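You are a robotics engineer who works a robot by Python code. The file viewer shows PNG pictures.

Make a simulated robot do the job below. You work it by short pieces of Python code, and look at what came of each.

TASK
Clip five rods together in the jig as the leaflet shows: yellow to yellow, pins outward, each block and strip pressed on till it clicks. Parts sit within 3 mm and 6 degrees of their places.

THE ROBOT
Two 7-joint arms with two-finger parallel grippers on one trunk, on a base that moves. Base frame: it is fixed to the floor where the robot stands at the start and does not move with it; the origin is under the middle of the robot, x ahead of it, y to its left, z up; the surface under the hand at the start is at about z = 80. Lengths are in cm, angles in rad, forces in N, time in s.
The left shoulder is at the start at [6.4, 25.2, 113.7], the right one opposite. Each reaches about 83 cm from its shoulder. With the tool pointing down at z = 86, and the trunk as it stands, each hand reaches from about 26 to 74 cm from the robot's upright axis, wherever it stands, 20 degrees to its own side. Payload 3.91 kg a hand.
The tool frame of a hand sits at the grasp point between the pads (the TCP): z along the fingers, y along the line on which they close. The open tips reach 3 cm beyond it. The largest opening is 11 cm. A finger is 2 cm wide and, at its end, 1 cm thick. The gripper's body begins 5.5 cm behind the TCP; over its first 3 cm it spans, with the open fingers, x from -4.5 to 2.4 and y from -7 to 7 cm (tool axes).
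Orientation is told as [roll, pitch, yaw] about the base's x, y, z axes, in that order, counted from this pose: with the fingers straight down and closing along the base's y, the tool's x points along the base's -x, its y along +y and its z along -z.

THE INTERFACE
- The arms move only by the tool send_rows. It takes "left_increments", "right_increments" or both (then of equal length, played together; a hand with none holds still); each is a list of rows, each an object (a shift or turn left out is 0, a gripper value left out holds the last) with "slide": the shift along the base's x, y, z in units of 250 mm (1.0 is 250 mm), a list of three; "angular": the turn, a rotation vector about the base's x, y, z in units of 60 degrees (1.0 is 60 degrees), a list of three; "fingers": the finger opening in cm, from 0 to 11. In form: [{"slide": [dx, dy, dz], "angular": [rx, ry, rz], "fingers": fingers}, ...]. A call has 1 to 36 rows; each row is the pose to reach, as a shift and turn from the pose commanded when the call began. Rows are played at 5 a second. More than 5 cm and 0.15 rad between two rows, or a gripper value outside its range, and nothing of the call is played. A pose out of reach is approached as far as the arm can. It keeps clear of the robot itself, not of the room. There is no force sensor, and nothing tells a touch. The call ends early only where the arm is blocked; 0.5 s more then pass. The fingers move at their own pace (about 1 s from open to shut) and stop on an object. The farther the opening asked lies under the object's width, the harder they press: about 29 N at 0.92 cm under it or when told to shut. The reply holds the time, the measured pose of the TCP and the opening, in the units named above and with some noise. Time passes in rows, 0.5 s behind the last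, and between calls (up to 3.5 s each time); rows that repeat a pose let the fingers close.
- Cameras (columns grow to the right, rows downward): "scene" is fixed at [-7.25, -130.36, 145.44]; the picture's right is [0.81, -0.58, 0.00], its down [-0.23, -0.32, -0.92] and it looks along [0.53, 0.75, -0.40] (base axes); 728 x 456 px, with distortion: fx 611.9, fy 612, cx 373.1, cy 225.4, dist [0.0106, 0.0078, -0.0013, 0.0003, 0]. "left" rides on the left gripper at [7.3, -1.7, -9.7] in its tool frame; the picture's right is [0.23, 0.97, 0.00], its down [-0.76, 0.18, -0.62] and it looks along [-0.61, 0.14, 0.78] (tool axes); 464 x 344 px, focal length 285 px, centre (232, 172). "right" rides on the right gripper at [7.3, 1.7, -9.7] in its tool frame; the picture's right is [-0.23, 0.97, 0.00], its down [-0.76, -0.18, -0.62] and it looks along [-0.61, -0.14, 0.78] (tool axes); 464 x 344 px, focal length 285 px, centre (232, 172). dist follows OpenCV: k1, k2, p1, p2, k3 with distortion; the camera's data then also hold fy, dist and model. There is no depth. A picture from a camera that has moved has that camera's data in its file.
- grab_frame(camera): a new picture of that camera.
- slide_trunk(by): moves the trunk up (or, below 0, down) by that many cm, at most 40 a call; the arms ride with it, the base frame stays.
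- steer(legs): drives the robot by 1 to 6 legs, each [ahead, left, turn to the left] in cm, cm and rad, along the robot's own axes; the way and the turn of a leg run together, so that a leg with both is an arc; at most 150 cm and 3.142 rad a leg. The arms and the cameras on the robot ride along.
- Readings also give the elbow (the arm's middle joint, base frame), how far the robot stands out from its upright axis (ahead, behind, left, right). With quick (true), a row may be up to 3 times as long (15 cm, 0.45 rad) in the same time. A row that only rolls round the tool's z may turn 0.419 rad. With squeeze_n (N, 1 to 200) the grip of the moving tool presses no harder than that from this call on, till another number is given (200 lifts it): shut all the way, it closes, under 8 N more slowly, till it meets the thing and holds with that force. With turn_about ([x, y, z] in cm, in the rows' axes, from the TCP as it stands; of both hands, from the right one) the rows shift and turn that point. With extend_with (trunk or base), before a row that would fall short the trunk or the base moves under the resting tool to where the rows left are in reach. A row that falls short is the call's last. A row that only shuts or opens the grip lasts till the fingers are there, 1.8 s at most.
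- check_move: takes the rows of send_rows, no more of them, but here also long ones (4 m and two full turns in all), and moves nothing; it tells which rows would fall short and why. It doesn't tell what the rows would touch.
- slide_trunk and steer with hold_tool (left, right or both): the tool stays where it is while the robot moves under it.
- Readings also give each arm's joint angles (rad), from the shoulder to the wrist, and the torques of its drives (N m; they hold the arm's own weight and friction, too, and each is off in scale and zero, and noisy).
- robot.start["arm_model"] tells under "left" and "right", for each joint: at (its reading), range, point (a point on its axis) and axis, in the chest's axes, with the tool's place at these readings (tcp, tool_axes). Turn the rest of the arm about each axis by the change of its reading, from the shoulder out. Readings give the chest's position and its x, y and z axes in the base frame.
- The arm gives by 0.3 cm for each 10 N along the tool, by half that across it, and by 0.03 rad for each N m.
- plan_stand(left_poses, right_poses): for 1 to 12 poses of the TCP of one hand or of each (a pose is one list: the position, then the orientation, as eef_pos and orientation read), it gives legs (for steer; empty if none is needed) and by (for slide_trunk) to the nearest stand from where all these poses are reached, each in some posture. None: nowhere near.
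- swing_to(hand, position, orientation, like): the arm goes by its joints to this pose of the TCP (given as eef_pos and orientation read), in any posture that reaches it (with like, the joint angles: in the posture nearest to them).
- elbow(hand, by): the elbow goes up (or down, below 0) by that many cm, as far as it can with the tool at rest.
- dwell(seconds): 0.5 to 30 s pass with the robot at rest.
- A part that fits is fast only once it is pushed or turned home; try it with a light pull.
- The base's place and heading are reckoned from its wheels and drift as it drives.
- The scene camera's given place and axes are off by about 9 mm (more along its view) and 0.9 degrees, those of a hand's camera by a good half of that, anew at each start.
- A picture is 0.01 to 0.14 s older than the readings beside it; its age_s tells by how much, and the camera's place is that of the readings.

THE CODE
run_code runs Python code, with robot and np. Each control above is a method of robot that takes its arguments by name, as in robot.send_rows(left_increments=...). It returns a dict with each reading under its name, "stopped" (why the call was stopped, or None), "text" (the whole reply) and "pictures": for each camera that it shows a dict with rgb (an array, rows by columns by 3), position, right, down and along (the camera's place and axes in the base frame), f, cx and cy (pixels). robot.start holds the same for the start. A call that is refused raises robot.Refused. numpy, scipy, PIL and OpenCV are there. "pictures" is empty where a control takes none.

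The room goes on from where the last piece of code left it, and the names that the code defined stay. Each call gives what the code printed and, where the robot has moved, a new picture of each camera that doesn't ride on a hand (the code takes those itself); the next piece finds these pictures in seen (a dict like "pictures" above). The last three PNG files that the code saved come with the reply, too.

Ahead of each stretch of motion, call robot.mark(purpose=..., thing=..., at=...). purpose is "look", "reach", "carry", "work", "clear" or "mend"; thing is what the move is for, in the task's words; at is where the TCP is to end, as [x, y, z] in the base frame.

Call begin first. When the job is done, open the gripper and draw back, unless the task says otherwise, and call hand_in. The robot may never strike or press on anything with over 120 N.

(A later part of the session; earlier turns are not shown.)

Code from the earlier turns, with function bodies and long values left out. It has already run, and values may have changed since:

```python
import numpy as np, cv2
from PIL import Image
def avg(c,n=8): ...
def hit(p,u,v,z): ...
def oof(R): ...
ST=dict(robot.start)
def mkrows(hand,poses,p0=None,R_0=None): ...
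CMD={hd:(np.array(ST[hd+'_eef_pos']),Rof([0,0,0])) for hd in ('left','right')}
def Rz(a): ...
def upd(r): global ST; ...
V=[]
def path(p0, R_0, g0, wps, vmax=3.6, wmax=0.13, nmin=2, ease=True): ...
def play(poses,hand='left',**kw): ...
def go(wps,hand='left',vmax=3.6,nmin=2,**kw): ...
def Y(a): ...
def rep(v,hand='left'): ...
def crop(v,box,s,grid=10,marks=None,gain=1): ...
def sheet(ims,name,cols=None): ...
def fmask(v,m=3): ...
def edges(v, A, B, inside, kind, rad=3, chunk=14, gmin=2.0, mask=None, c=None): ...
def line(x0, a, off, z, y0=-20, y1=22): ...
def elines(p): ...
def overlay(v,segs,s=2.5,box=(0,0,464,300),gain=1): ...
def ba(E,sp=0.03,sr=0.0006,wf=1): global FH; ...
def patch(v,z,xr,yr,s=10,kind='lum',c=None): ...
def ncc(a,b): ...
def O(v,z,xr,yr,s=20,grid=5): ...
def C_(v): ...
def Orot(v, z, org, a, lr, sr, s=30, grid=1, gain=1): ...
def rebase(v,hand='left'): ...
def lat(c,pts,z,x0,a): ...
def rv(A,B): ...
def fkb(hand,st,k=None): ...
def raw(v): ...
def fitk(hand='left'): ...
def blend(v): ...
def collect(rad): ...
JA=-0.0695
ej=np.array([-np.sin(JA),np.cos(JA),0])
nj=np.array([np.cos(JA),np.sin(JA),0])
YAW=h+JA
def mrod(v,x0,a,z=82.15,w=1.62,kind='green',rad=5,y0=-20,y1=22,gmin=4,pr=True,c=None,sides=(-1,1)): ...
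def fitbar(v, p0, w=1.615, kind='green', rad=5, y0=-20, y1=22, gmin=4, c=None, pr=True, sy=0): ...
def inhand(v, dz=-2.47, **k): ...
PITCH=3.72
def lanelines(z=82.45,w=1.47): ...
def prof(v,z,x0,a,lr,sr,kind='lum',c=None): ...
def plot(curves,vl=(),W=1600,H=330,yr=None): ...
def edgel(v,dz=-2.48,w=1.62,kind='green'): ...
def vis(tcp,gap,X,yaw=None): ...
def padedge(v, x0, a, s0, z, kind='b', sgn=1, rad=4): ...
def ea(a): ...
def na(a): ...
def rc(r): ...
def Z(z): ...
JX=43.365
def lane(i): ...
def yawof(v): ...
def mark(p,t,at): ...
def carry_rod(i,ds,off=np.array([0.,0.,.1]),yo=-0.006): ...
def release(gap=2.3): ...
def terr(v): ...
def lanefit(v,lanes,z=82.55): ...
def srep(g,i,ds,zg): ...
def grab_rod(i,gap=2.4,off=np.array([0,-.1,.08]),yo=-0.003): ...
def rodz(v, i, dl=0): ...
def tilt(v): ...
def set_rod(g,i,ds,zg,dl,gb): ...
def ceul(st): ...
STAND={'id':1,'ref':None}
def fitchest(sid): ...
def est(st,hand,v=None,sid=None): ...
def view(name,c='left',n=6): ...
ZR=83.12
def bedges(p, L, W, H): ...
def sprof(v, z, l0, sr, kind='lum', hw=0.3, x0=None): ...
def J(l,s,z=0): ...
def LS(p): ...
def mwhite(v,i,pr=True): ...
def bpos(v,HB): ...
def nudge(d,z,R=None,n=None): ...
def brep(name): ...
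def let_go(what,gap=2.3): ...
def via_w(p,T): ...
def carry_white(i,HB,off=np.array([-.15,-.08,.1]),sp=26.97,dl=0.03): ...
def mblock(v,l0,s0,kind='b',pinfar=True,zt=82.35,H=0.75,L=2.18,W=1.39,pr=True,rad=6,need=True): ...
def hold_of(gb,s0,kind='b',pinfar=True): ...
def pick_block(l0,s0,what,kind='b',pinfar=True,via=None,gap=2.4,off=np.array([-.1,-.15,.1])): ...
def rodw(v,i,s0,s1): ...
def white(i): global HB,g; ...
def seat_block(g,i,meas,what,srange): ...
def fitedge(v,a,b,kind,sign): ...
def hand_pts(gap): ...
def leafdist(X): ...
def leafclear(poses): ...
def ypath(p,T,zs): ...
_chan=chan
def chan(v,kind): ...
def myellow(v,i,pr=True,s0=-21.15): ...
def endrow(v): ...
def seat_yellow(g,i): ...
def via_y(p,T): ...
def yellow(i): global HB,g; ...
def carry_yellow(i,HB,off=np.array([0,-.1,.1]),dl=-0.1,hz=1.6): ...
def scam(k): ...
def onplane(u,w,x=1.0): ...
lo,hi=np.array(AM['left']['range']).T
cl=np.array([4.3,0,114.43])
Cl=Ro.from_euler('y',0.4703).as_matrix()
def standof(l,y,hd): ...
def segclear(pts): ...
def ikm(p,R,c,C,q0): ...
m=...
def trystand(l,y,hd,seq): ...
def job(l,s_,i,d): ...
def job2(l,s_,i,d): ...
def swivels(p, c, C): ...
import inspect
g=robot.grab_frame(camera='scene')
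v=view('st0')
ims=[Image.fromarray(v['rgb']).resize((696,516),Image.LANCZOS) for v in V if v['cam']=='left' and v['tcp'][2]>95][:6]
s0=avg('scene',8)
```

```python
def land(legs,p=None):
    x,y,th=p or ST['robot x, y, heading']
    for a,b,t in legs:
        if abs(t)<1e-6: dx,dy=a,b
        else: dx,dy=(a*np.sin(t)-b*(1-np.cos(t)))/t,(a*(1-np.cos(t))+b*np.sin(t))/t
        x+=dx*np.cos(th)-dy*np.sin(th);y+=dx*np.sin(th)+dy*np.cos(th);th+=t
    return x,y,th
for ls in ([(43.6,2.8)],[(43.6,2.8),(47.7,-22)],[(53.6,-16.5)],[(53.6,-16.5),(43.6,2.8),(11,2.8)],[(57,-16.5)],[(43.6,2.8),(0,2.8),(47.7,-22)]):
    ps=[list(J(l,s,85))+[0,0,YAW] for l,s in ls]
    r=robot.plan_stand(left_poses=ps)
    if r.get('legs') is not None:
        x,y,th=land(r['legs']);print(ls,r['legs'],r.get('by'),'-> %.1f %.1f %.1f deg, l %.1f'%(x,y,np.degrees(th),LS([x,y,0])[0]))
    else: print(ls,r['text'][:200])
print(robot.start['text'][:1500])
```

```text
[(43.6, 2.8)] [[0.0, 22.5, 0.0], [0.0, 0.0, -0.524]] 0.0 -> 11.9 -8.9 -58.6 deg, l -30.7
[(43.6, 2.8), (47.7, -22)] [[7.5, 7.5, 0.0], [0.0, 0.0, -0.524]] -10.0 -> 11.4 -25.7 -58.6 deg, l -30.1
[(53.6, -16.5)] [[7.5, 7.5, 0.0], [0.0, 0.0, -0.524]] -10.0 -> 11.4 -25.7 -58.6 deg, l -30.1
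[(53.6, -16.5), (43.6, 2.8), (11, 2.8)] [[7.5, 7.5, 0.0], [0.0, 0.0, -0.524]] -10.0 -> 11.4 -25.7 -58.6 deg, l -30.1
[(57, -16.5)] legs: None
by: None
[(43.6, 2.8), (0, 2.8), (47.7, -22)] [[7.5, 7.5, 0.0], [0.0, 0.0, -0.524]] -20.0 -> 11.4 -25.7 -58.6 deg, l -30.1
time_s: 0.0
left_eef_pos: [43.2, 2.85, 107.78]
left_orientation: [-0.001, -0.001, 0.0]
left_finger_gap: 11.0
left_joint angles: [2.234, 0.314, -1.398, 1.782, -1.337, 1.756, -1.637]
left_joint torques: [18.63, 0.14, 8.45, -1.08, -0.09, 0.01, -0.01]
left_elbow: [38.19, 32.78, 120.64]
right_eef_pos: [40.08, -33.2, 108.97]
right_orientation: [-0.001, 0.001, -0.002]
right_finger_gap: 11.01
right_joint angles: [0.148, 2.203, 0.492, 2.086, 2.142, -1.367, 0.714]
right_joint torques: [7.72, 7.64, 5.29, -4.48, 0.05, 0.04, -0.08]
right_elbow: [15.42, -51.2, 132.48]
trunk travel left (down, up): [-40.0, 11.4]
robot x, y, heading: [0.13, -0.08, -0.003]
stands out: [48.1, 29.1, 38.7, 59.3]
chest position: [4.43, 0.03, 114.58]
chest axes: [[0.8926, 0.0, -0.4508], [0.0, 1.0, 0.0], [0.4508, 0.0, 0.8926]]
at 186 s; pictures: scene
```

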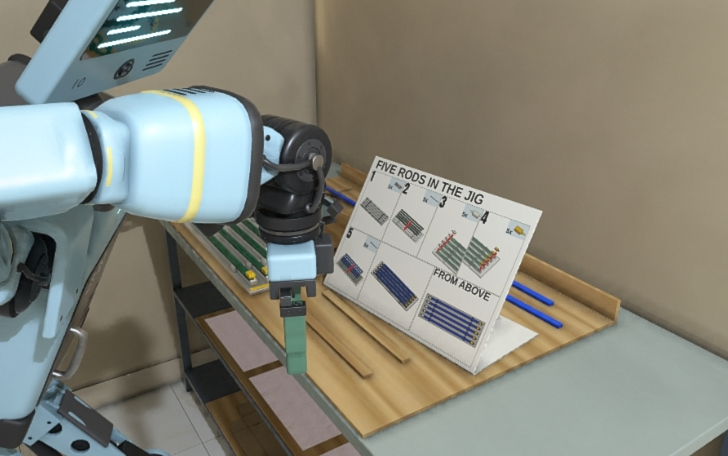

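```python
for ls in ([(47.7,-22)],[(45,-22)],[(47.7,-16)],[(46,-10),(0,2.8)],[(47,-19),(0,2.8)],[(43,-22),(0,2.8)],[(44,-15)],[(45,-12)]):
    ps=[list(J(l,s,85))+[0,0,YAW] for l,s in ls]
    r=robot.plan_stand(left_poses=ps)
    if r.get('legs') is not None:
        x,y,th=land(r['legs']);print(ls,r['legs'],r.get('by'),'-> %.1f %.1f %.1f deg, l %.1f'%(x,y,np.degrees(th),LS([x,y,0])[0]))
    else: print(ls,r['text'][:200])
print(lo,hi)
for hd_ in (-29,-33,-36,-42):
  for y in (-38,-34):
    c,C,x=standof(-30,y,hd_);sh=c+C@[2,25.2,0];print('stand',round(x,1),y,hd_,sh.round(1))
    for nm,(l,s) in dict(S1=(43.6,2.8),A=(47.7,-21),B=(41.3,-27),C=(51.8,-20),D=(53.6,-16.5),L1=(0,2.8),L2=(3.72,2.8),L3=(7.44,2.8)).items():
        print('    ',nm,swivels(J(l,s,85),c,C))
```

```text
[(47.7, -22)] [[7.5, 7.5, 0.0], [0.0, 0.0, -0.524]] -10.0 -> 11.4 -25.7 -58.6 deg, l -30.1
[(45, -22)] [[7.5, 7.5, 0.0], [0.0, 0.0, -0.524]] -10.0 -> 11.4 -25.7 -58.6 deg, l -30.1
[(47.7, -16)] [[7.5, 7.5, 0.0], [0.0, 0.0, -0.524]] -10.0 -> 11.4 -25.7 -58.6 deg, l -30.1
[(46, -10), (0, 2.8)] [[7.5, 7.5, 0.0], [0.0, 0.0, -0.524]] -20.0 -> 11.4 -25.7 -58.6 deg, l -30.1
[(47, -19), (0, 2.8)] [[7.5, 7.5, 0.0], [0.0, 0.0, -0.524]] -20.0 -> 11.4 -25.7 -58.6 deg, l -30.1
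[(43, -22), (0, 2.8)] [[15.0, -7.5, 0.0], [0.0, 0.0, -0.262]] -10.0 -> 10.8 -42.4 -43.5 deg, l -29.5
[(44, -15)] [[7.5, 7.5, 0.0], [0.0, 0.0, -0.262]] -20.0 -> 11.4 -25.7 -43.5 deg, l -30.1
[(45, -12)] [[7.5, 7.5, 0.0], [0.0, 0.0, -0.524]] -10.0 -> 11.4 -25.7 -58.6 deg, l -30.1
[-1.15192 -0.40143 -2.56563  0.03491 -2.86234 -2.00713 -3.00197] [2.96706 2.56563 2.56563 2.51327 2.86234 2.00713 3.00197]
stand 10.6 -38 -29 [ 28.2 -18.9 113.5]
     S1 err 0.00 room 0.62 j6 1.39 j5 -1.52 j2 1.12 j4 0.66
     A err 0.00 room 0.57 j6 1.44 j5 -1.66 j2 0.74 j4 0.69
     B err 0.00 room 0.58 j6 1.43 j5 -1.66 j2 0.87 j4 1.19
     C err 1.48 room 0.15 j6 1.39 j5 -1.79 j2 0.52 j4 0.19
     D err 2.85 room 0.15 j6 1.33 j5 -1.59 j2 0.57 j4 0.19
     L1 err 0.00 room 0.09 j6 0.90 j5 -1.80 j2 2.42 j4 2.42
     L2 err 0.00 room 0.16 j6 0.93 j5 -1.74 j2 2.32 j4 2.35
     L3 err 0.00 room 0.24 j6 0.97 j5 -1.69 j2 2.22 j4 2.27
stand 10.9 -34 -29 [ 28.5 -14.9 113.5]
     S1 err 0.00 room 0.62 j6 1.39 j5 -1.54 j2 1.13 j4 0.82
     A err 0.00 room 0.56 j6 1.44 j5 -1.67 j2 0.67 j4 0.67
     B err 0.00 room 0.58 j6 1.42 j5 -1.65 j2 0.78 j4 1.15
     C err 1.57 room 0.15 j6 1.40 j5 -1.84 j2 0.46 j4 0.19
     D err 2.79 room 0.15 j6 1.34 j5 -1.68 j2 0.51 j4 0.19
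     L1 err 0.34 room 0.00 j6 0.89 j5 -1.88 j2 2.35 j4 2.51
     L2 err 0.00 room 0.06 j6 0.97 j5 -1.83 j2 2.26 j4 2.45
     L3 err 0.00 room 0.15 j6 1.00 j5 -1.77 j2 2.16 j4 2.36
stand 10.6 -38 -33 [ 29.5 -20.2 113.5]
     S1 err 0.00 room 0.64 j6 1.37 j5 -1.49 j2 1.26 j4 0.76
     A err 0.00 room 0.58 j6 1.43 j5 -1.64 j2 0.90 j4 0.84
     B err 0.00 room 0.60 j6 1.41 j5 -1.65 j2 1.00 j4 1.28
     C err 0.49 room 0.15 j6 1.42 j5 -1.68 j2 0.61 j4 0.19
     D err 1.90 room 0.15 j6 1.37 j5 -1.67 j2 0.66 j4 0.19
     L1 err 0.00 room 0.10 j6 0.62 j5 -1.76 j2 2.46 j4 2.41
     L2 err 0.00 room 0.14 j6 0.90 j5 -1.73 j2 2.42 j4 2.35
     L3 err 0.00 room 0.24 j6 0.93 j5 -1.68 j2 2.32 j4 2.27
stand 10.9 -34 -33 [ 29.8 -16.2 113.5]
     S1 err 0.00 room 0.64 j6 1.37 j5 -1.52 j2 1.26 j4 0.90
     A err 0.00 room 0.57 j6 1.44 j5 -1.66 j2 0.83 j4 0.83
     B err 0.00 room 0.58 j6 1.43 j5 -1.67 j2 0.91 j4 1.25
     C err 0.53 room 0.15 j6 1.43 j5 -1.81 j2 0.54 j4 0.19
     D err 1.79 room 0.15 j6 1.37 j5 -1.63 j2 0.60 j4 0.19
     L1 err 0.21 room 0.00 j6 0.79 j5 -1.89 j2 2.45 j4 2.51
     L2 err 0.00 room 0.06 j6 0.93 j5 -1.83 j2 2.37 j4 2.45
     L3 err 0.00 room 0.14 j6 0.96 j5 -1.76 j2 2.27 j4 2.37
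stand 10.6 -38 -36 [ 30.4 -21.2 113.5]
     S1 err 0.00 room 0.66 j6 1.35 j5 -1.46 j2 1.35 j4 0.81
     A err 0.00 room 0.59 j6 1.42 j5 -1.62 j2 1.01 j4 0.93
     B err 0.00 room 0.60 j6 1.41 j5 -1.65 j2 1.10 j4 1.34
     C err 0.00 room 0.33 j6 1.41 j5 -1.53 j2 0.76 j4 0.37
     D err 1.25 room 0.15 j6 1.39 j5 -1.62 j2 0.72 j4 0.19
     L1 err 0.00 room 0.10 j6 0.42 j5 -1.74 j2 2.46 j4 2.40
     L2 err 0.00 room 0.11 j6 0.70 j5 -1.68 j2 2.45 j4 2.34
     L3 err 0.00 room 0.17 j6 0.90 j5 -1.67 j2 2.40 j4 2.27
stand 10.9 -34 -36 [ 30.7 -17.2 113.5]
     S1 err 0.00 room 0.66 j6 1.35 j5 -1.50 j2 1.36 j4 0.95
     A err 0.00 room 0.57 j6 1.44 j5 -1.66 j2 0.94 j4 0.92
     B err 0.00 room 0.59 j6 1.42 j5 -1.66 j2 1.01 j4 1.31
     C err 0.00 room 0.34 j6 1.42 j5 -1.56 j2 0.70 j4 0.37
     D err 1.09 room 0.15 j6 1.40 j5 -1.68 j2 0.66 j4 0.19
     L1 err 0.01 room 0.00 j6 0.55 j5 -1.94 j2 2.46 j4 2.51
     L2 err 0.00 room 0.07 j6 0.86 j5 -1.82 j2 2.45 j4 2.45
     L3 err 0.00 room 0.14 j6 0.93 j5 -1.76 j2 2.36 j4 2.37
stand 10.6 -38 -42 [ 32.  -23.3 113.5]
     S1 err 0.00 room 0.72 j6 1.29 j5 -1.36 j2 1.53 j4 0.88
     A err 0.00 room 0.63 j6 1.38 j5 -1.57 j2 1.21 j4 1.06
     B err 0.00 room 0.64 j6 1.37 j5 -1.63 j2 1.29 j4 1.45
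     C err 0.00 room 0.61 j6 1.40 j5 -1.56 j2 1.04 j4 0.68
     D err 0.11 room 0.15 j6 1.43 j5 -1.67 j2 0.86 j4 0.19
     L1 err 0.00 room 0.10 j6 0.16 j5 -1.65 j2 2.46 j4 2.36
     L2 err 0.00 room 0.10 j6 0.32 j5 -1.52 j2 2.46 j4 2.31
     L3 err 0.00 room 0.11 j6 0.56 j5 -1.52 j2 2.46 j4 2.24
stand 10.9 -34 -42 [ 32.3 -19.3 113.5]
     S1 err 0.00 room 0.72 j6 1.29 j5 -1.41 j2 1.54 j4 1.02
     A err 0.00 room 0.62 j6 1.39 j5 -1.59 j2 1.15 j4 1.07
     B err 0.00 room 0.62 j6 1.39 j5 -1.64 j2 1.20 j4 1.43
     C err 0.00 room 0.61 j6 1.40 j5 -1.55 j2 0.99 j4 0.70
     D err 0.00 room 0.31 j6 1.41 j5 -1.52 j2 0.87 j4 0.34
     L1 err 0.00 room 0.03 j6 0.23 j5 -2.17 j2 2.46 j4 2.48
     L2 err 0.00 room 0.09 j6 0.40 j5 -1.81 j2 2.46 j4 2.42
     L3 err 0.00 room 0.11 j6 0.66 j5 -1.70 j2 2.45 j4 2.36
at 186 s; pictures: scene
```

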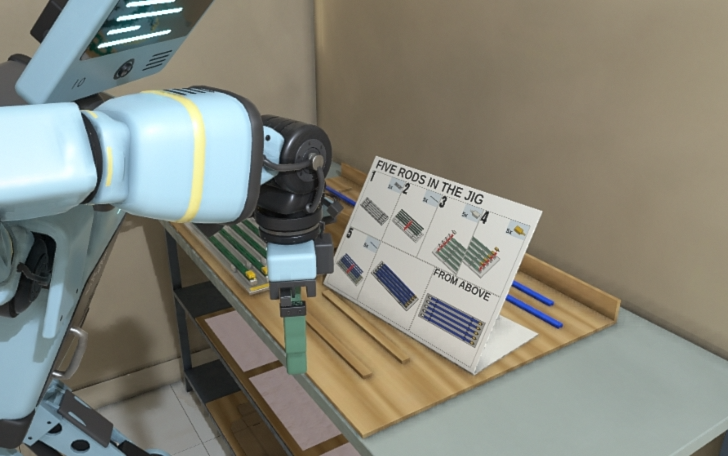

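```python
x0_,y0_,th0=ST['robot x, y, heading']
def probe(a,b,t=0):
    x,y,th=land([[a,b,0],[0,0,t]]);Rr=Rz(th);c=Rr@cl+[x,y,0];C=Rr@Cl
    out=[]
    L=[];R_=[]
    for an in (-10,50):
        u_=Rr@[np.cos(np.radians(an)),np.sin(np.radians(an)),0];p=c+C@[2,25.2,0]+60*u_;p[2]=100;L.append(list(p)+[0,0,th])
        u_=Rr@[np.cos(np.radians(an)),-np.sin(np.radians(an)),0];p=c+C@[2,-25.2,0]+60*u_;p[2]=100;R_.append(list(p)+[0,0,th])
    r=robot.plan_stand(left_poses=L[:1]+L[1:],right_poses=R_)
    if r.get('legs') is None: print((a,b,t),'l %.1f'%LS([x,y,0])[0],'None');return
    X_=land(r['legs']);print((a,b,t),'l %.1f'%LS([x,y,0])[0],r['legs'],r['by'],'-> %.1f %.1f %.1f deg, l %.1f'%(X_[0],X_[1],np.degrees(X_[2]),LS([X_[0],X_[1],0])[0]))
for a,b in ((7.5,0),(15,-7.5),(7.5,7.5),(15,0),(22.5,-7.5)): probe(a,b)
```

```text
(7.5, 0, 0) l -33.2 [[7.5, 0.0, 0.0]] 0.0 -> 7.8 -32.3 -28.5 deg, l -33.2
(15, -7.5, 0) l -29.5 [[15.0, -7.5, 0.0]] 0.0 -> 10.8 -42.4 -28.5 deg, l -29.5
(7.5, 7.5, 0) l -30.1 [[7.5, 7.5, 0.0]] 0.0 -> 11.4 -25.7 -28.5 deg, l -30.1
(15, 0, 0) l -26.4 None
(22.5, -7.5, 0) l -22.7 None
at 186 s; pictures: scene
```

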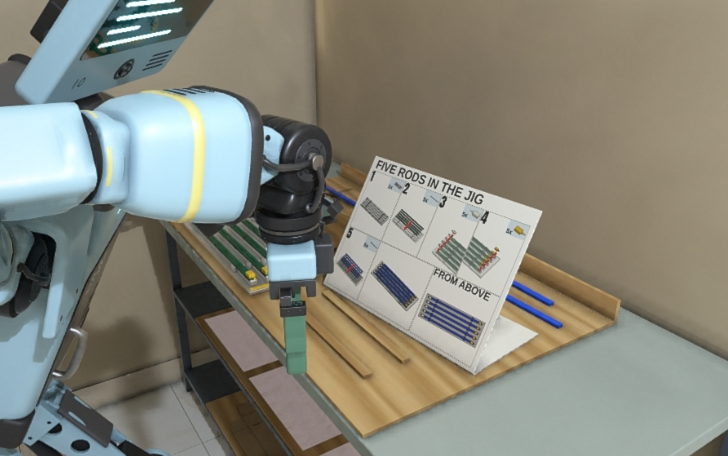

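```python
p,R=CMD['left'];Rb=Y(YAW+.002)
tgt=J(23,4.5,99)
wps=[(p+Z(2.6)+[-.1,.3,0],R,2.3),(p+[0,5,6],Rb,2.4),(np.array([60,-6,97.]),Rb,2.6),(tgt,Rb,2.6)]
ps=path(p+Z(.1),R,2.3,wps)
print(leafclear(ps),len(ps),robot.check_move(left_increments=mkrows('left',ps))['text'][:200])
mark('clear','yellow block',p+Z(2.6));play([(p+Z(.1),R,2.3)])
mark('reach','blue strip',tgt);play(ps)
va=view('s_a');rep(va)
Image.fromarray(va['rgb']).resize((1392,1032),Image.LANCZOS).save('s_a.png')
```

```text
2.4534039365870384 11 every row is in reach
s_a tcp [66.64  2.75 99.28] [-0.0035  0.0011  1.4975] err [ 0.02 -0.14  0.28] [-0.0013 -0.0035 -0.0058] read-cam [-0.05  0.04  0.07] gap 2.57 t 189.7 
   q [1.644, 1.492, -0.995, 1.56, -1.604, 1.745, -1.087] tau [10.26, 7.26, 8.66, 0.52, -0.22, -0.08, -0.03] elb [39.27, 16.29, 112.87] chest [5.02, -31.4, 114.27]
at 190 s; pictures: scene, s_a.png
```

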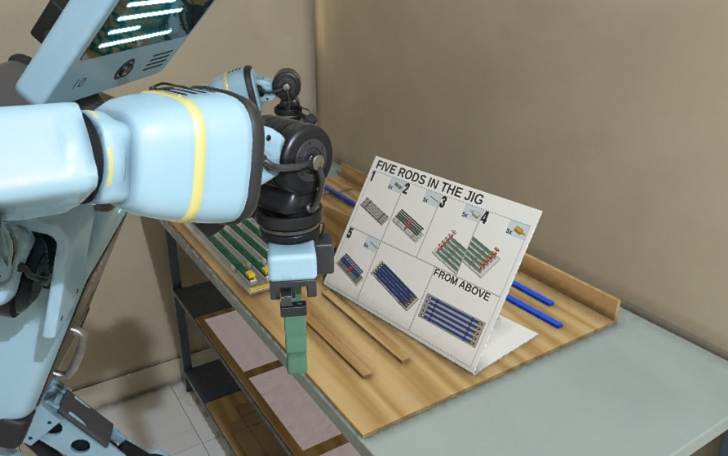

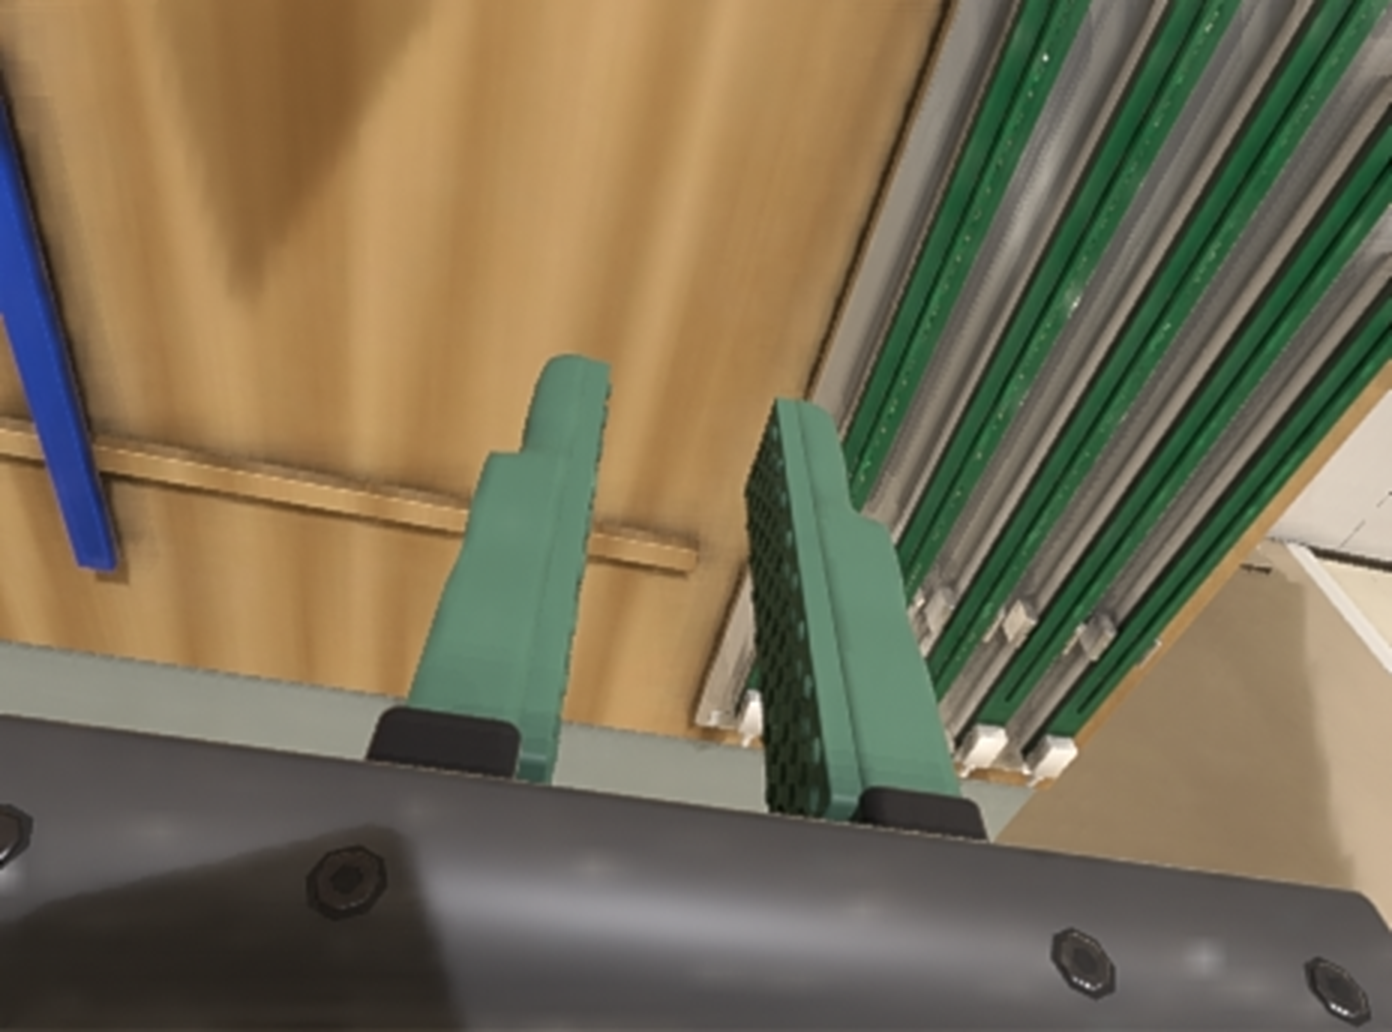

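```python
def lx(l): return JX+l/np.cos(JA)
def lof(m,s): # lateral place of a fitted line at along-position s
    o=np.array([m[0],0,0]);t=(s-LS(o)[1])/(ea(m[1])@ej);return LS(o+t*ea(m[1]))[0]
def endof(v,l,s,z,kind='blue',sg=-1,rad=5,hw=.45,gmin=6):
    o=J(l,s,z);pts=edges(v,o-hw*nj,o+hw*nj,sg*ej,kind,rad=rad,c=C_(v),mask=fmask(v,0),chunk=100,gmin=gmin)
    return LS(hit(C_(v),*pts[0],z))[1] if pts else np.nan
def survey(v,lanes=range(5)):
    out={}
    for i in lanes:
        m=mrod(v,lx(i*PITCH),JA,z=ZR,y0=-12,y1=18,rad=5,pr=False,sides=(-1,))
        if m is None: continue
        l=lof(m,25);sb=endof(v,l,25.87,ZR,'b',1)
        print('lane',i+1,'l@2.9 %.3f (%.3f) a %.4f  block foot s %.3f'%(lof(m,2.9),lof(m,2.9)-i*PITCH,m[1],sb));out[i]=(m,sb)
    return out
sva=survey(va)
m=mrod(va,lx(43.6),JA,z=82.2,w=1.4,kind='blue',y0=5,y1=20,rad=7,sides=(1,));print(lof(m,2.9),lof(m,25),endof(va,lof(m,25),25.6,82.2))
sheet([crop(va,(0,130,70,210),10),crop(va,(300,210,380,280),10)],'s_a2.png')
```

```text
lane 1 l@2.9 -0.071 (-0.071) a -0.0708  block foot s 25.927
lane 2 l@2.9 3.584 (-0.136) a -0.0674  block foot s nan
lane 3 l@2.9 7.305 (-0.135) a -0.0680  block foot s nan
lane 4 l@2.9 11.020 (-0.140) a -0.0703  block foot s nan
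lane 5 l@2.9 14.758 (-0.122) a -0.0668  block foot s nan
mrod: too few
Traceback (most recent call last):
  File "code92", line 16, in <module>
    m=mrod(va,lx(43.6),JA,z=82.2,w=1.4,kind='blue',y0=5,y1=20,rad=7,sides=(1,));print(lof(m,2.9),lof(m,25),endof(va,lof(m,25),25.6,82.2))
                                                                                      ~~~^^^^^^^
  File "code92", line 3, in lof
    o=np.array([m[0],0,0]);t=(s-LS(o)[1])/(ea(m[1])@ej);return LS(o+t*ea(m[1]))[0]
                ~^^^
TypeError: 'NoneType' object is not subscriptable
at 190 s; pictures: none, as the robot has not moved
```

```python
sheet([Orot(va,82.2,(JX,0),JA,(38,48),(2,30),40),Orot(va,ZR,(JX,0),JA,(-2,8),(2,30),40)],'s_a2.png',1)
sheet([crop(va,(0,130,70,210),10),crop(va,(300,210,380,280),10)],'s_a3.png')
```

```text
at 190 s; pictures: s_a2.png, s_a3.png
```

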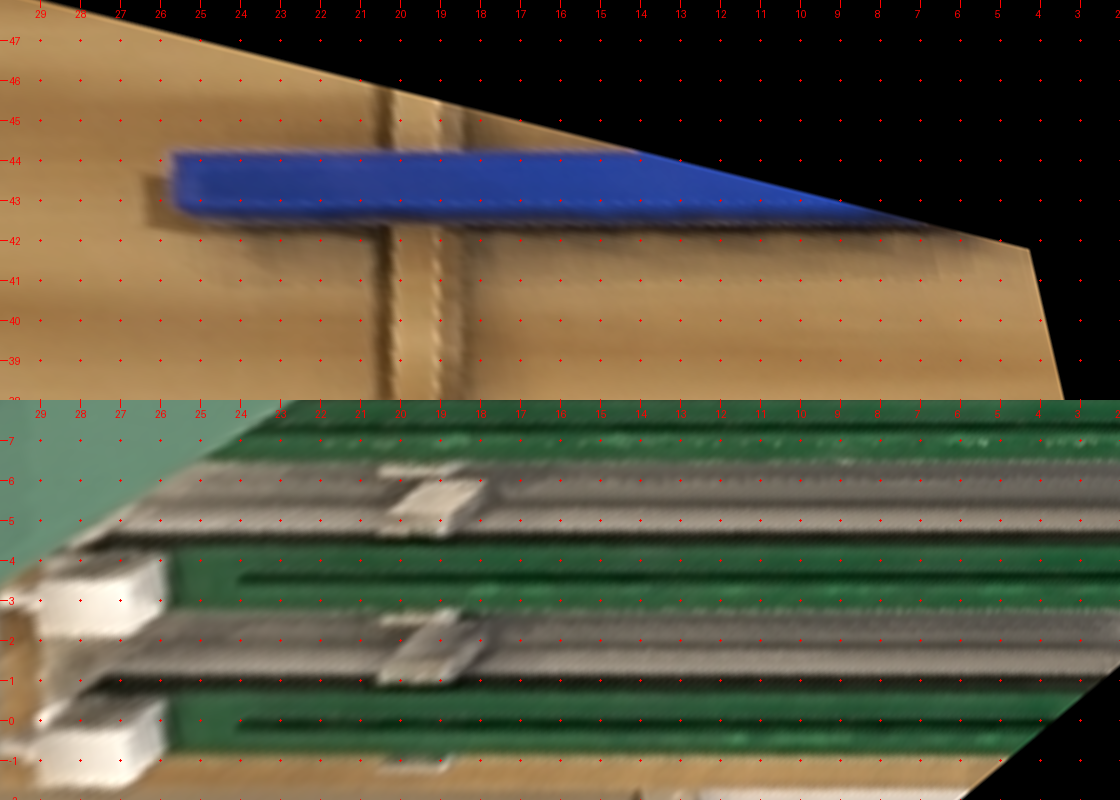

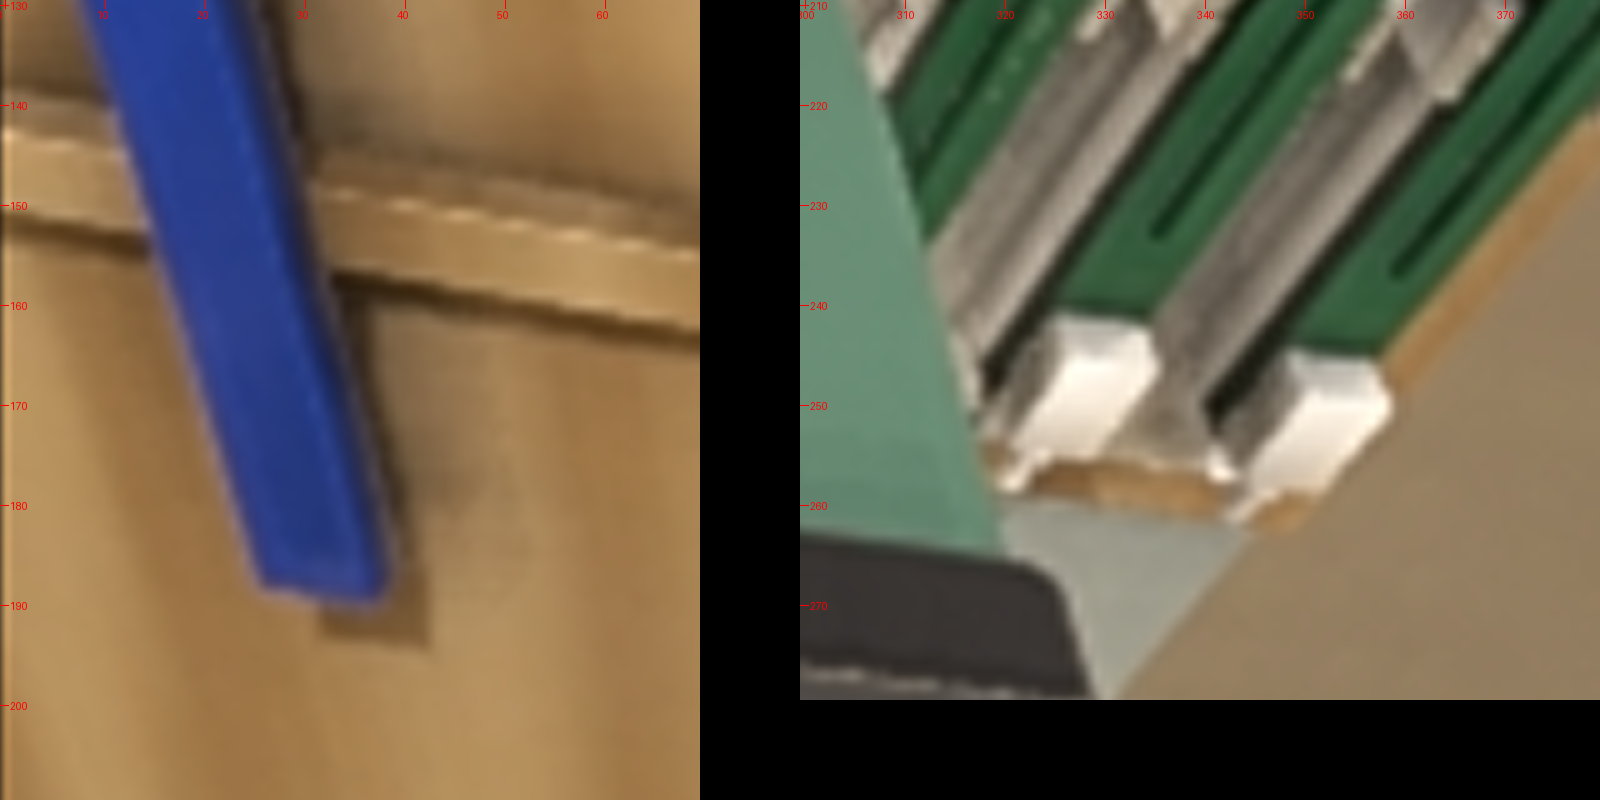

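```python
def legto(x,y,th):
    x0,y0,t0=ST['robot x, y, heading'];tm=(t0+th)/2;d=np.array([x-x0,y-y0]);t=th-t0;k=1 if abs(t)<1e-6 else (t/2)/np.sin(t/2)
    return [float(k*(d@[np.cos(tm),np.sin(tm)])),float(k*(d@[-np.sin(tm),np.cos(tm)])),float(t)]
leg=legto(10.7,-38,np.radians(-31));print(leg,land([leg]))
mark('reach','blue strip',CMD['left'][0])
r=upd(robot.steer(legs=[leg],hold_tool='left'));print(r['text'])
STAND['k0']=STAND[1][1];STAND['id']=2
vb=view('s_b');rep(vb)
Image.fromarray(vb['rgb']).resize((1392,1032),Image.LANCZOS).save('s_b.png')
```

```text
[12.869636654277121, -3.3653948273064374, -0.04305206811824214] (np.float64(10.70000000000001), np.float64(-37.999999999999986), -0.5410520681182421)
time_s: 193.0
left_eef_pos: [66.76, 2.73, 99.33]
left_orientation: [-0.003, 0.006, 1.5]
left_finger_gap: 2.57
left_joint angles: [1.682, 1.984, -1.22, 1.805, -1.426, 1.552, -1.255]
left_joint torques: [1.52, 5.78, 8.88, -0.92, -0.16, -0.02, 0.03]
left_elbow: [37.05, 11.67, 118.05]
right_eef_pos: [27.63, -87.82, 108.99]
right_orientation: [0.001, 0.001, -0.545]
right_finger_gap: 11.01
right_joint angles: [0.154, 2.203, 0.492, 2.084, 2.145, -1.37, 0.712]
right_joint torques: [8.06, 7.68, 5.43, -4.32, 0.0, 0.12, -0.04]
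right_elbow: [-2.85, -90.52, 132.62]
trunk travel left (down, up): [-39.8, 11.6]
robot x, y, heading: [10.96, -38.45, -0.54]
stands out: [45.3, 29.2, 69.2, 59.3]
chest position: [14.45, -40.85, 114.4]
chest axes: [[0.7628, -0.4615, -0.4529], [0.5176, 0.8556, 0.0], [0.3875, -0.2344, 0.8916]]
s_b tcp [66.76  2.83 99.32] [-0.0036  0.0047  1.499 ] err [ 0.13 -0.07  0.32] [-0.0049 -0.0033 -0.0043] read-cam [ 0.   -0.1   0.01] gap 2.57 t 193.0 
   q [1.682, 1.984, -1.22, 1.805, -1.426, 1.552, -1.255] tau [1.52, 5.78, 8.88, -0.92, -0.16, -0.02, 0.03] elb [37.05, 11.67, 118.05] chest [14.45, -40.85, 114.4]
at 193 s; pictures: scene, s_b.png
```

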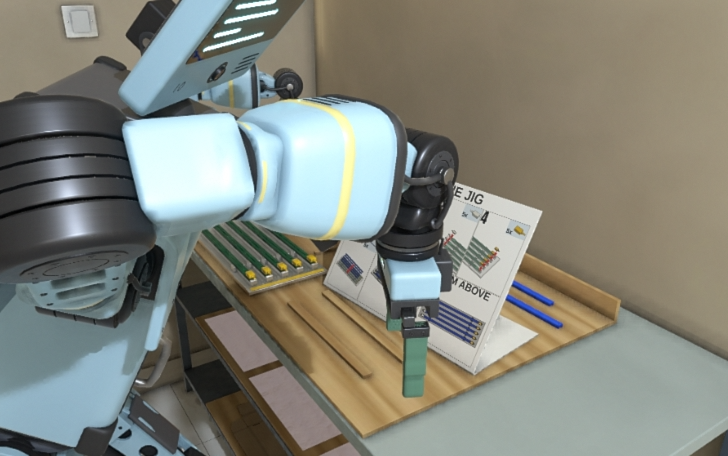

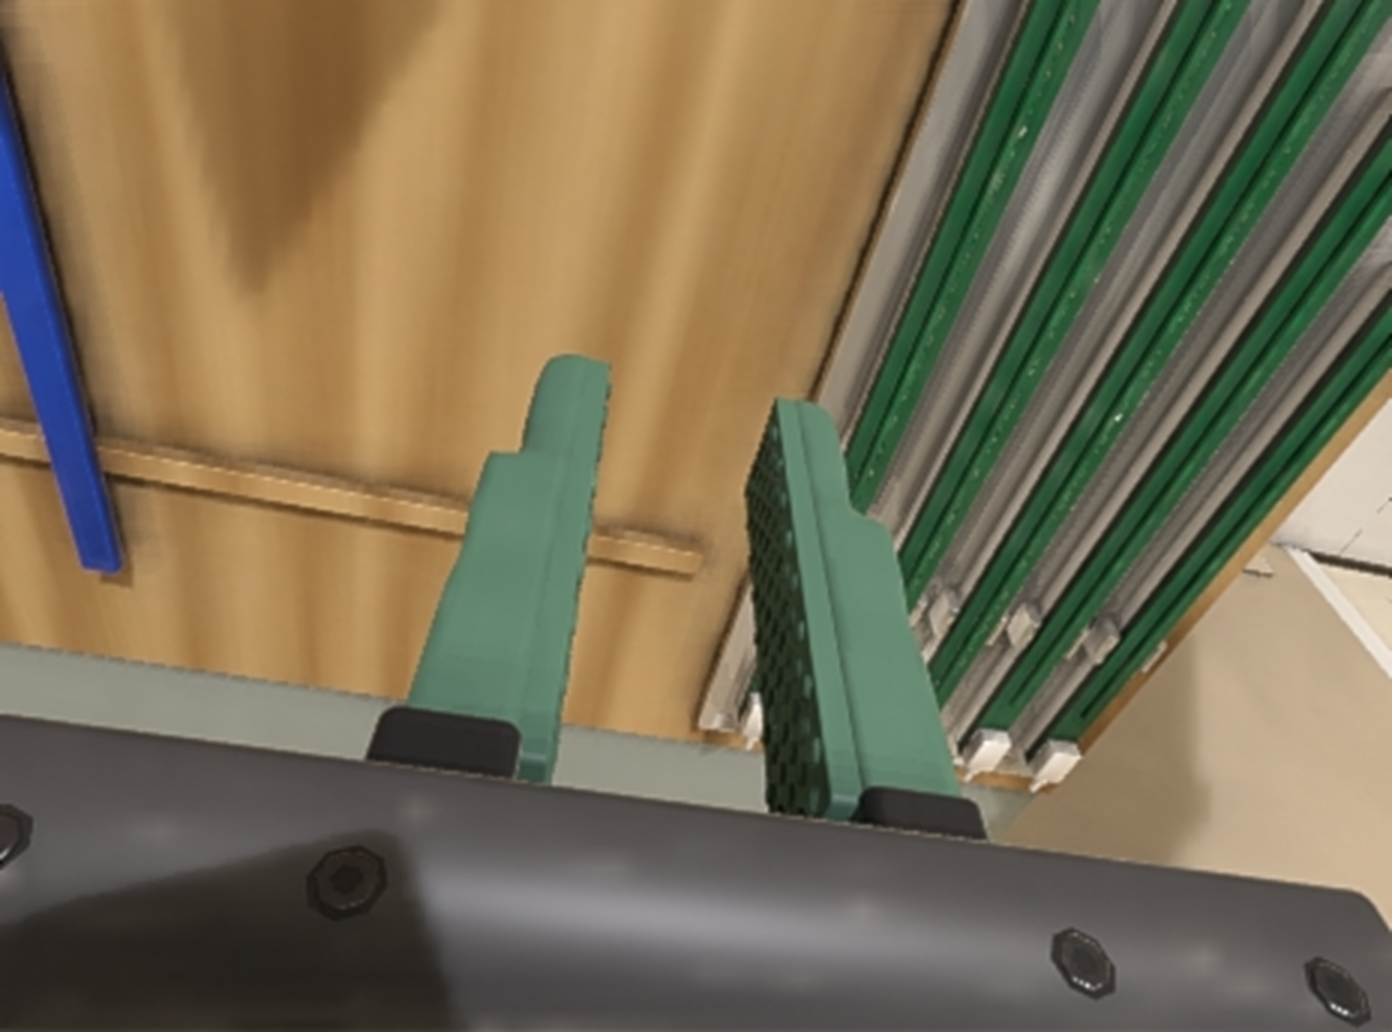

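```python
svb=survey(vb)
def far_edge(v,l,z,s0,s1,sg=1,kind='blue',rad=6):
    pts=edges(v,J(l,s0,z),J(l,s1,z),-sg*nj,kind,rad=rad,c=C_(v),chunk=10)
    X=np.array([LS(hit(C_(v),*p,z)) for p in pts]);return X
for v in (va,vb):
    X=far_edge(v,44.25,82.2,15,25);print(X[:,0].round(2),X[:,1].round(1),'end',endof(v,43.6,25.7,82.2),'blocks',[round(endof(v,i*PITCH-.1,25.9,ZR,'b',1,hw=.35),3) for i in (0,1)])
tg=J(41.5,2.9,97)
mark('reach','blue strip',J(43.55,2.9,84.9))
go([(tg,Rb,2.6)])
vc=view('s_c');rep(vc)
Image.fromarray(vc['rgb']).resize((1392,1032),Image.LANCZOS).save('s_c.png')
Orot(vc,82.2,(JX,0),JA,(40,57),(-10,30),36).save('s_c2.png')
```

```text
lane 1 l@2.9 -0.258 (-0.258) a -0.0689  block foot s 26.135
lane 2 l@2.9 3.403 (-0.317) a -0.0685  block foot s 26.083
lane 3 l@2.9 7.146 (-0.294) a -0.0678  block foot s nan
lane 4 l@2.9 10.875 (-0.285) a -0.0702  block foot s nan
lane 5 l@2.9 14.625 (-0.255) a -0.0666  block foot s nan
[44.21 44.2  44.2  44.2  44.2 ] [18.  19.4 20.9 22.4 24.1] end 25.69595757022051 blocks [np.float64(25.935), nan]
[44.09 44.08 44.09 44.09 44.09] [17.7 19.1 20.6 22.3 24. ] end 25.777333783052427 blocks [np.float64(26.132), nan]
s_c tcp [85.01 -0.03 97.38] [-0.0031  0.0059  1.4993] err [ 0.04 -0.04  0.38] [-0.0061 -0.0026 -0.004 ] read-cam [-0.03 -0.02  0.04] gap 2.57 t 195.1 
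   q [1.724, 1.326, -1.0, 0.962, -1.78, 1.738, -1.503] tau [12.64, 6.03, 6.49, 1.75, -0.21, -0.08, 0.01] elb [54.68, 1.02, 111.59] chest [14.47, -40.87, 114.4]
at 195 s; pictures: scene, s_c.png, s_c2.png
```

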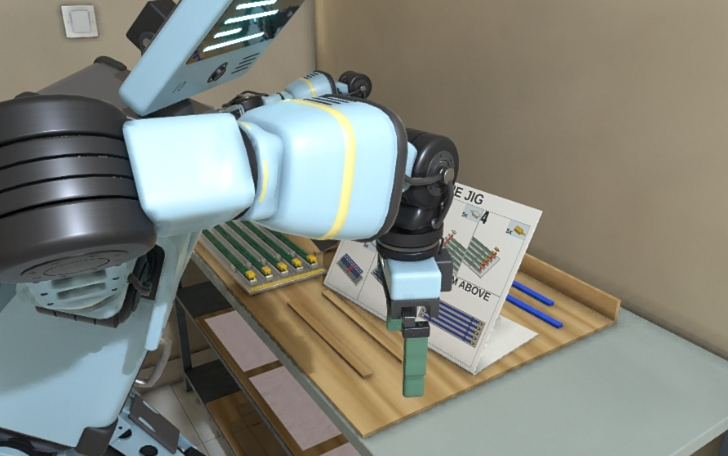

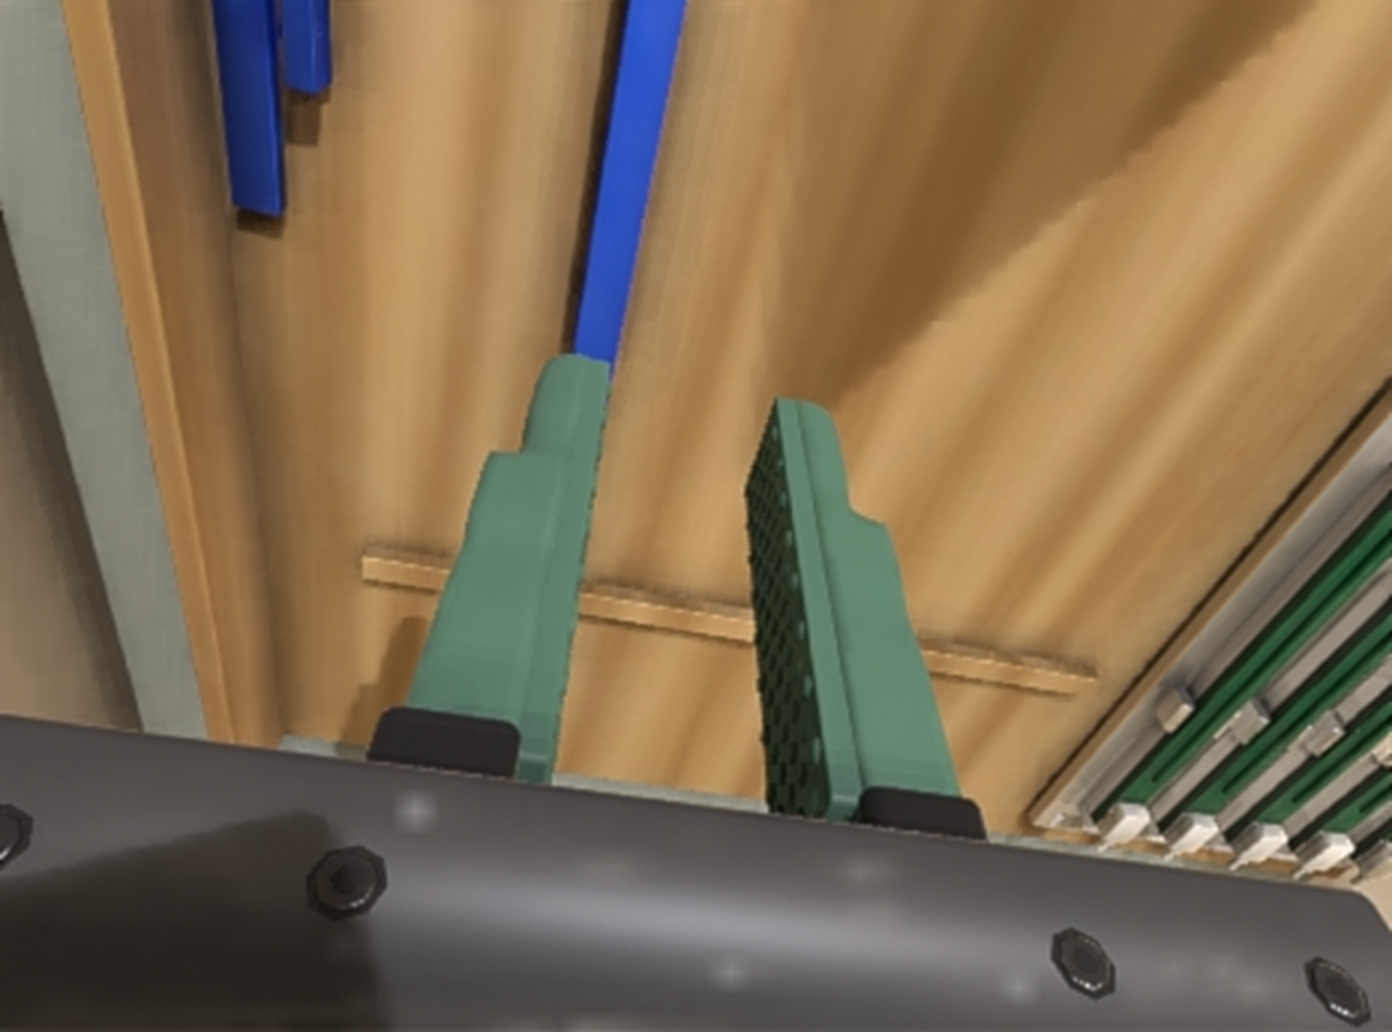

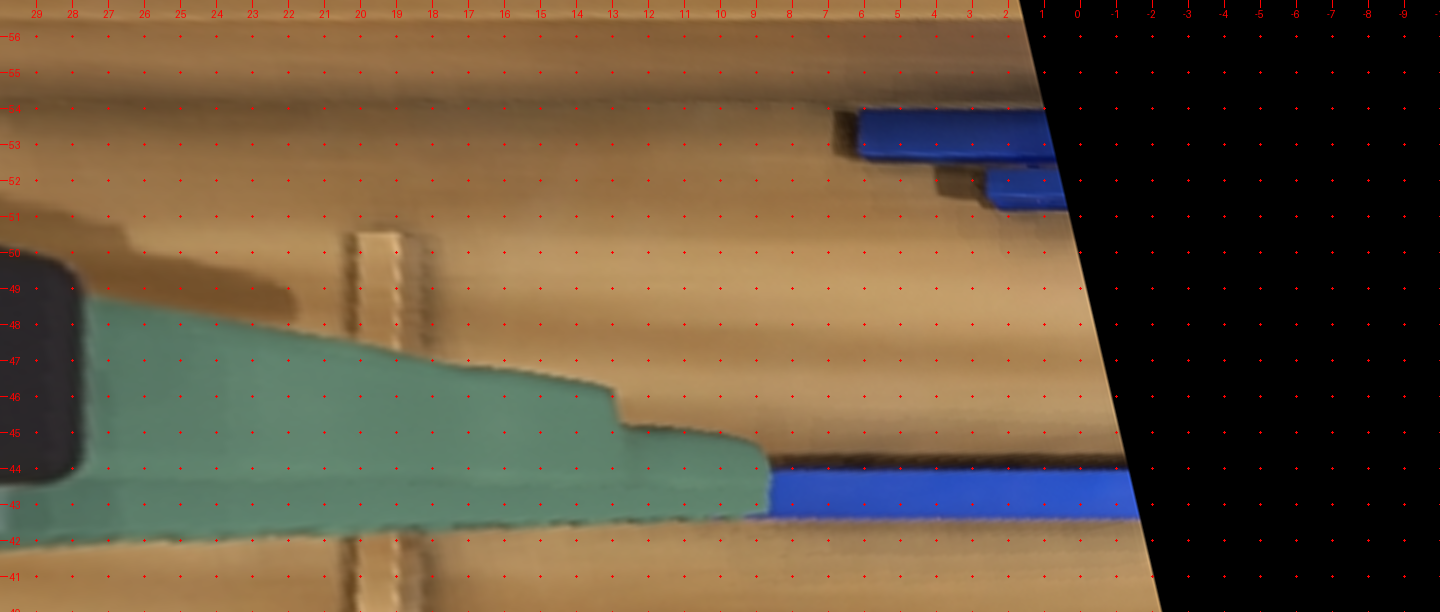

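```python
JX-=0.28
def rail(v,l0,l1,s=20.2,z=81.6):
    pts=edges(v,J(l0,s,z),J(l1,s,z),-ej,'lum',rad=4,c=C_(v),chunk=12,gmin=5,mask=fmask(v,2))
    return np.array([LS(hit(C_(v),*p,z)) for p in pts])
for v in (va,vb,vc):
    X=rail(v,19,50.3,s=20.65 if v is vb else 20.5);print(v['name'],[(round(a,1),round(b,2)) for a,b,_ in X.tolist()])
    print('   blocks',[round(float(endof(v,i*PITCH,26,ZR,'b',1,hw=.35)),3) for i in range(5)])
m=mrod(vc,lx(43.6),JA,z=82.2,w=1.4,kind='blue',y0=-6,y1=6,rad=7);print(lof(m,2.9))
sheet([Orot(vc,ZR,(JX,0),JA,(-2,18),(16,32),40),Orot(vc,81.6,(JX,0),JA,(36,56),(12,28),40)],'s_c3.png')
```

```text
s_a [(19.7, 20.74), (21.3, 20.76), (33.1, 20.74), (34.6, 20.76), (35.9, 20.75), (37.3, 20.74), (38.7, 20.73), (40.0, 20.75), (41.3, 20.74), (42.6, 20.75), (45.2, 20.74)]
   blocks [25.946, nan, nan, nan, nan]
s_b [(19.7, 20.87), (21.3, 20.89), (33.2, 20.85), (34.6, 20.86), (36.0, 20.85), (37.4, 20.84), (38.7, 20.83), (40.1, 20.84), (41.4, 20.84), (42.7, 20.81), (45.3, 20.82)]
   blocks [26.144, 26.097, nan, nan, nan]
s_c [(19.8, 20.74), (21.5, 20.76), (23.3, 20.74), (37.9, 20.7), (39.4, 20.71), (40.9, 20.71)]
   blocks [nan, 25.994, 26.043, 26.003, 26.002]
  x0 86.738 a -0.0700 w 1.383 n 14 t -4..4 mad 0.002
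43.547597870188554
at 195 s; pictures: s_c3.png
```

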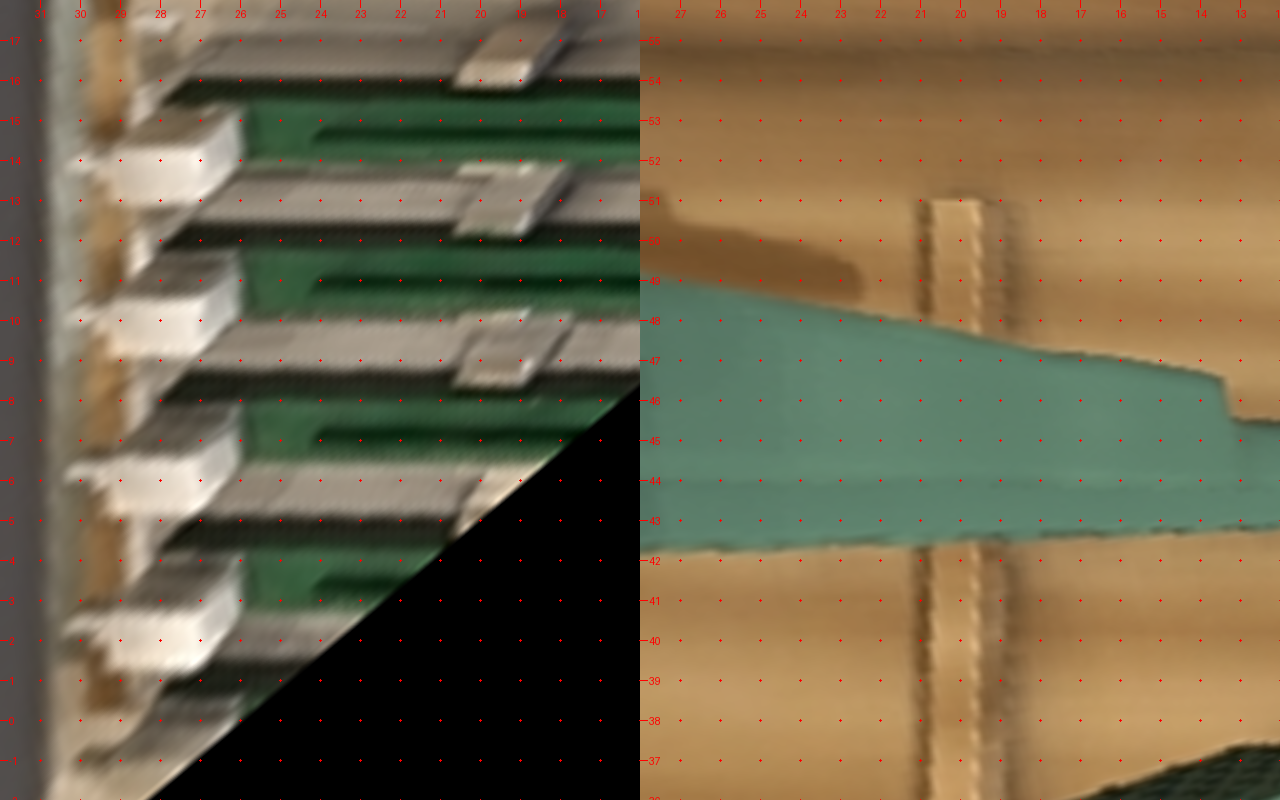

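```python
Rb=Y(YAW+.003)
tg=J(43.55,2.93,84.8)
go([(tg+Z(4),Rb,2.6),(tg,Rb,2.6)])
v=view('at');rep(v);print(LS(v['tcp']))
m=mrod(v,lx(43.55),JA,z=82.2,w=1.385,kind='blue',y0=-8,y1=12,rad=10);print(lof(m,2.9))
b=fitbar(v,[m[0],m[1],82.2,0],w=1.385,kind='blue',y0=-8,y1=12,rad=8)
Image.fromarray(v['rgb']).resize((1392,1032),Image.LANCZOS).save('s1_at.png')
```

```text
at tcp [86.86 -0.15 85.08] [-0.005  0.005  1.499] err [ 0.13 -0.05  0.28] [-0.0053 -0.0046 -0.0053] read-cam [ 0.01 -0.09 -0.09] gap 2.57 t 196.7 
   q [1.557, 1.206, -1.105, 0.747, -1.686, 1.45, -1.592] tau [12.74, 9.44, 5.88, 1.16, -0.09, -0.1, 0.03] elb [56.35, -1.35, 107.83] chest [14.48, -40.87, 114.42]
[43.68341329  2.8891582  85.08204291]
  x0 86.791 a -0.0700 w 1.365 n 34 t -6..8 mad 0.004
43.600222722626356
  bar x0 86.766 a -0.0682 z 82.01 slope -0.0108 n [19, 16] mad 0.08
at 197 s; pictures: scene, s1_at.png
```

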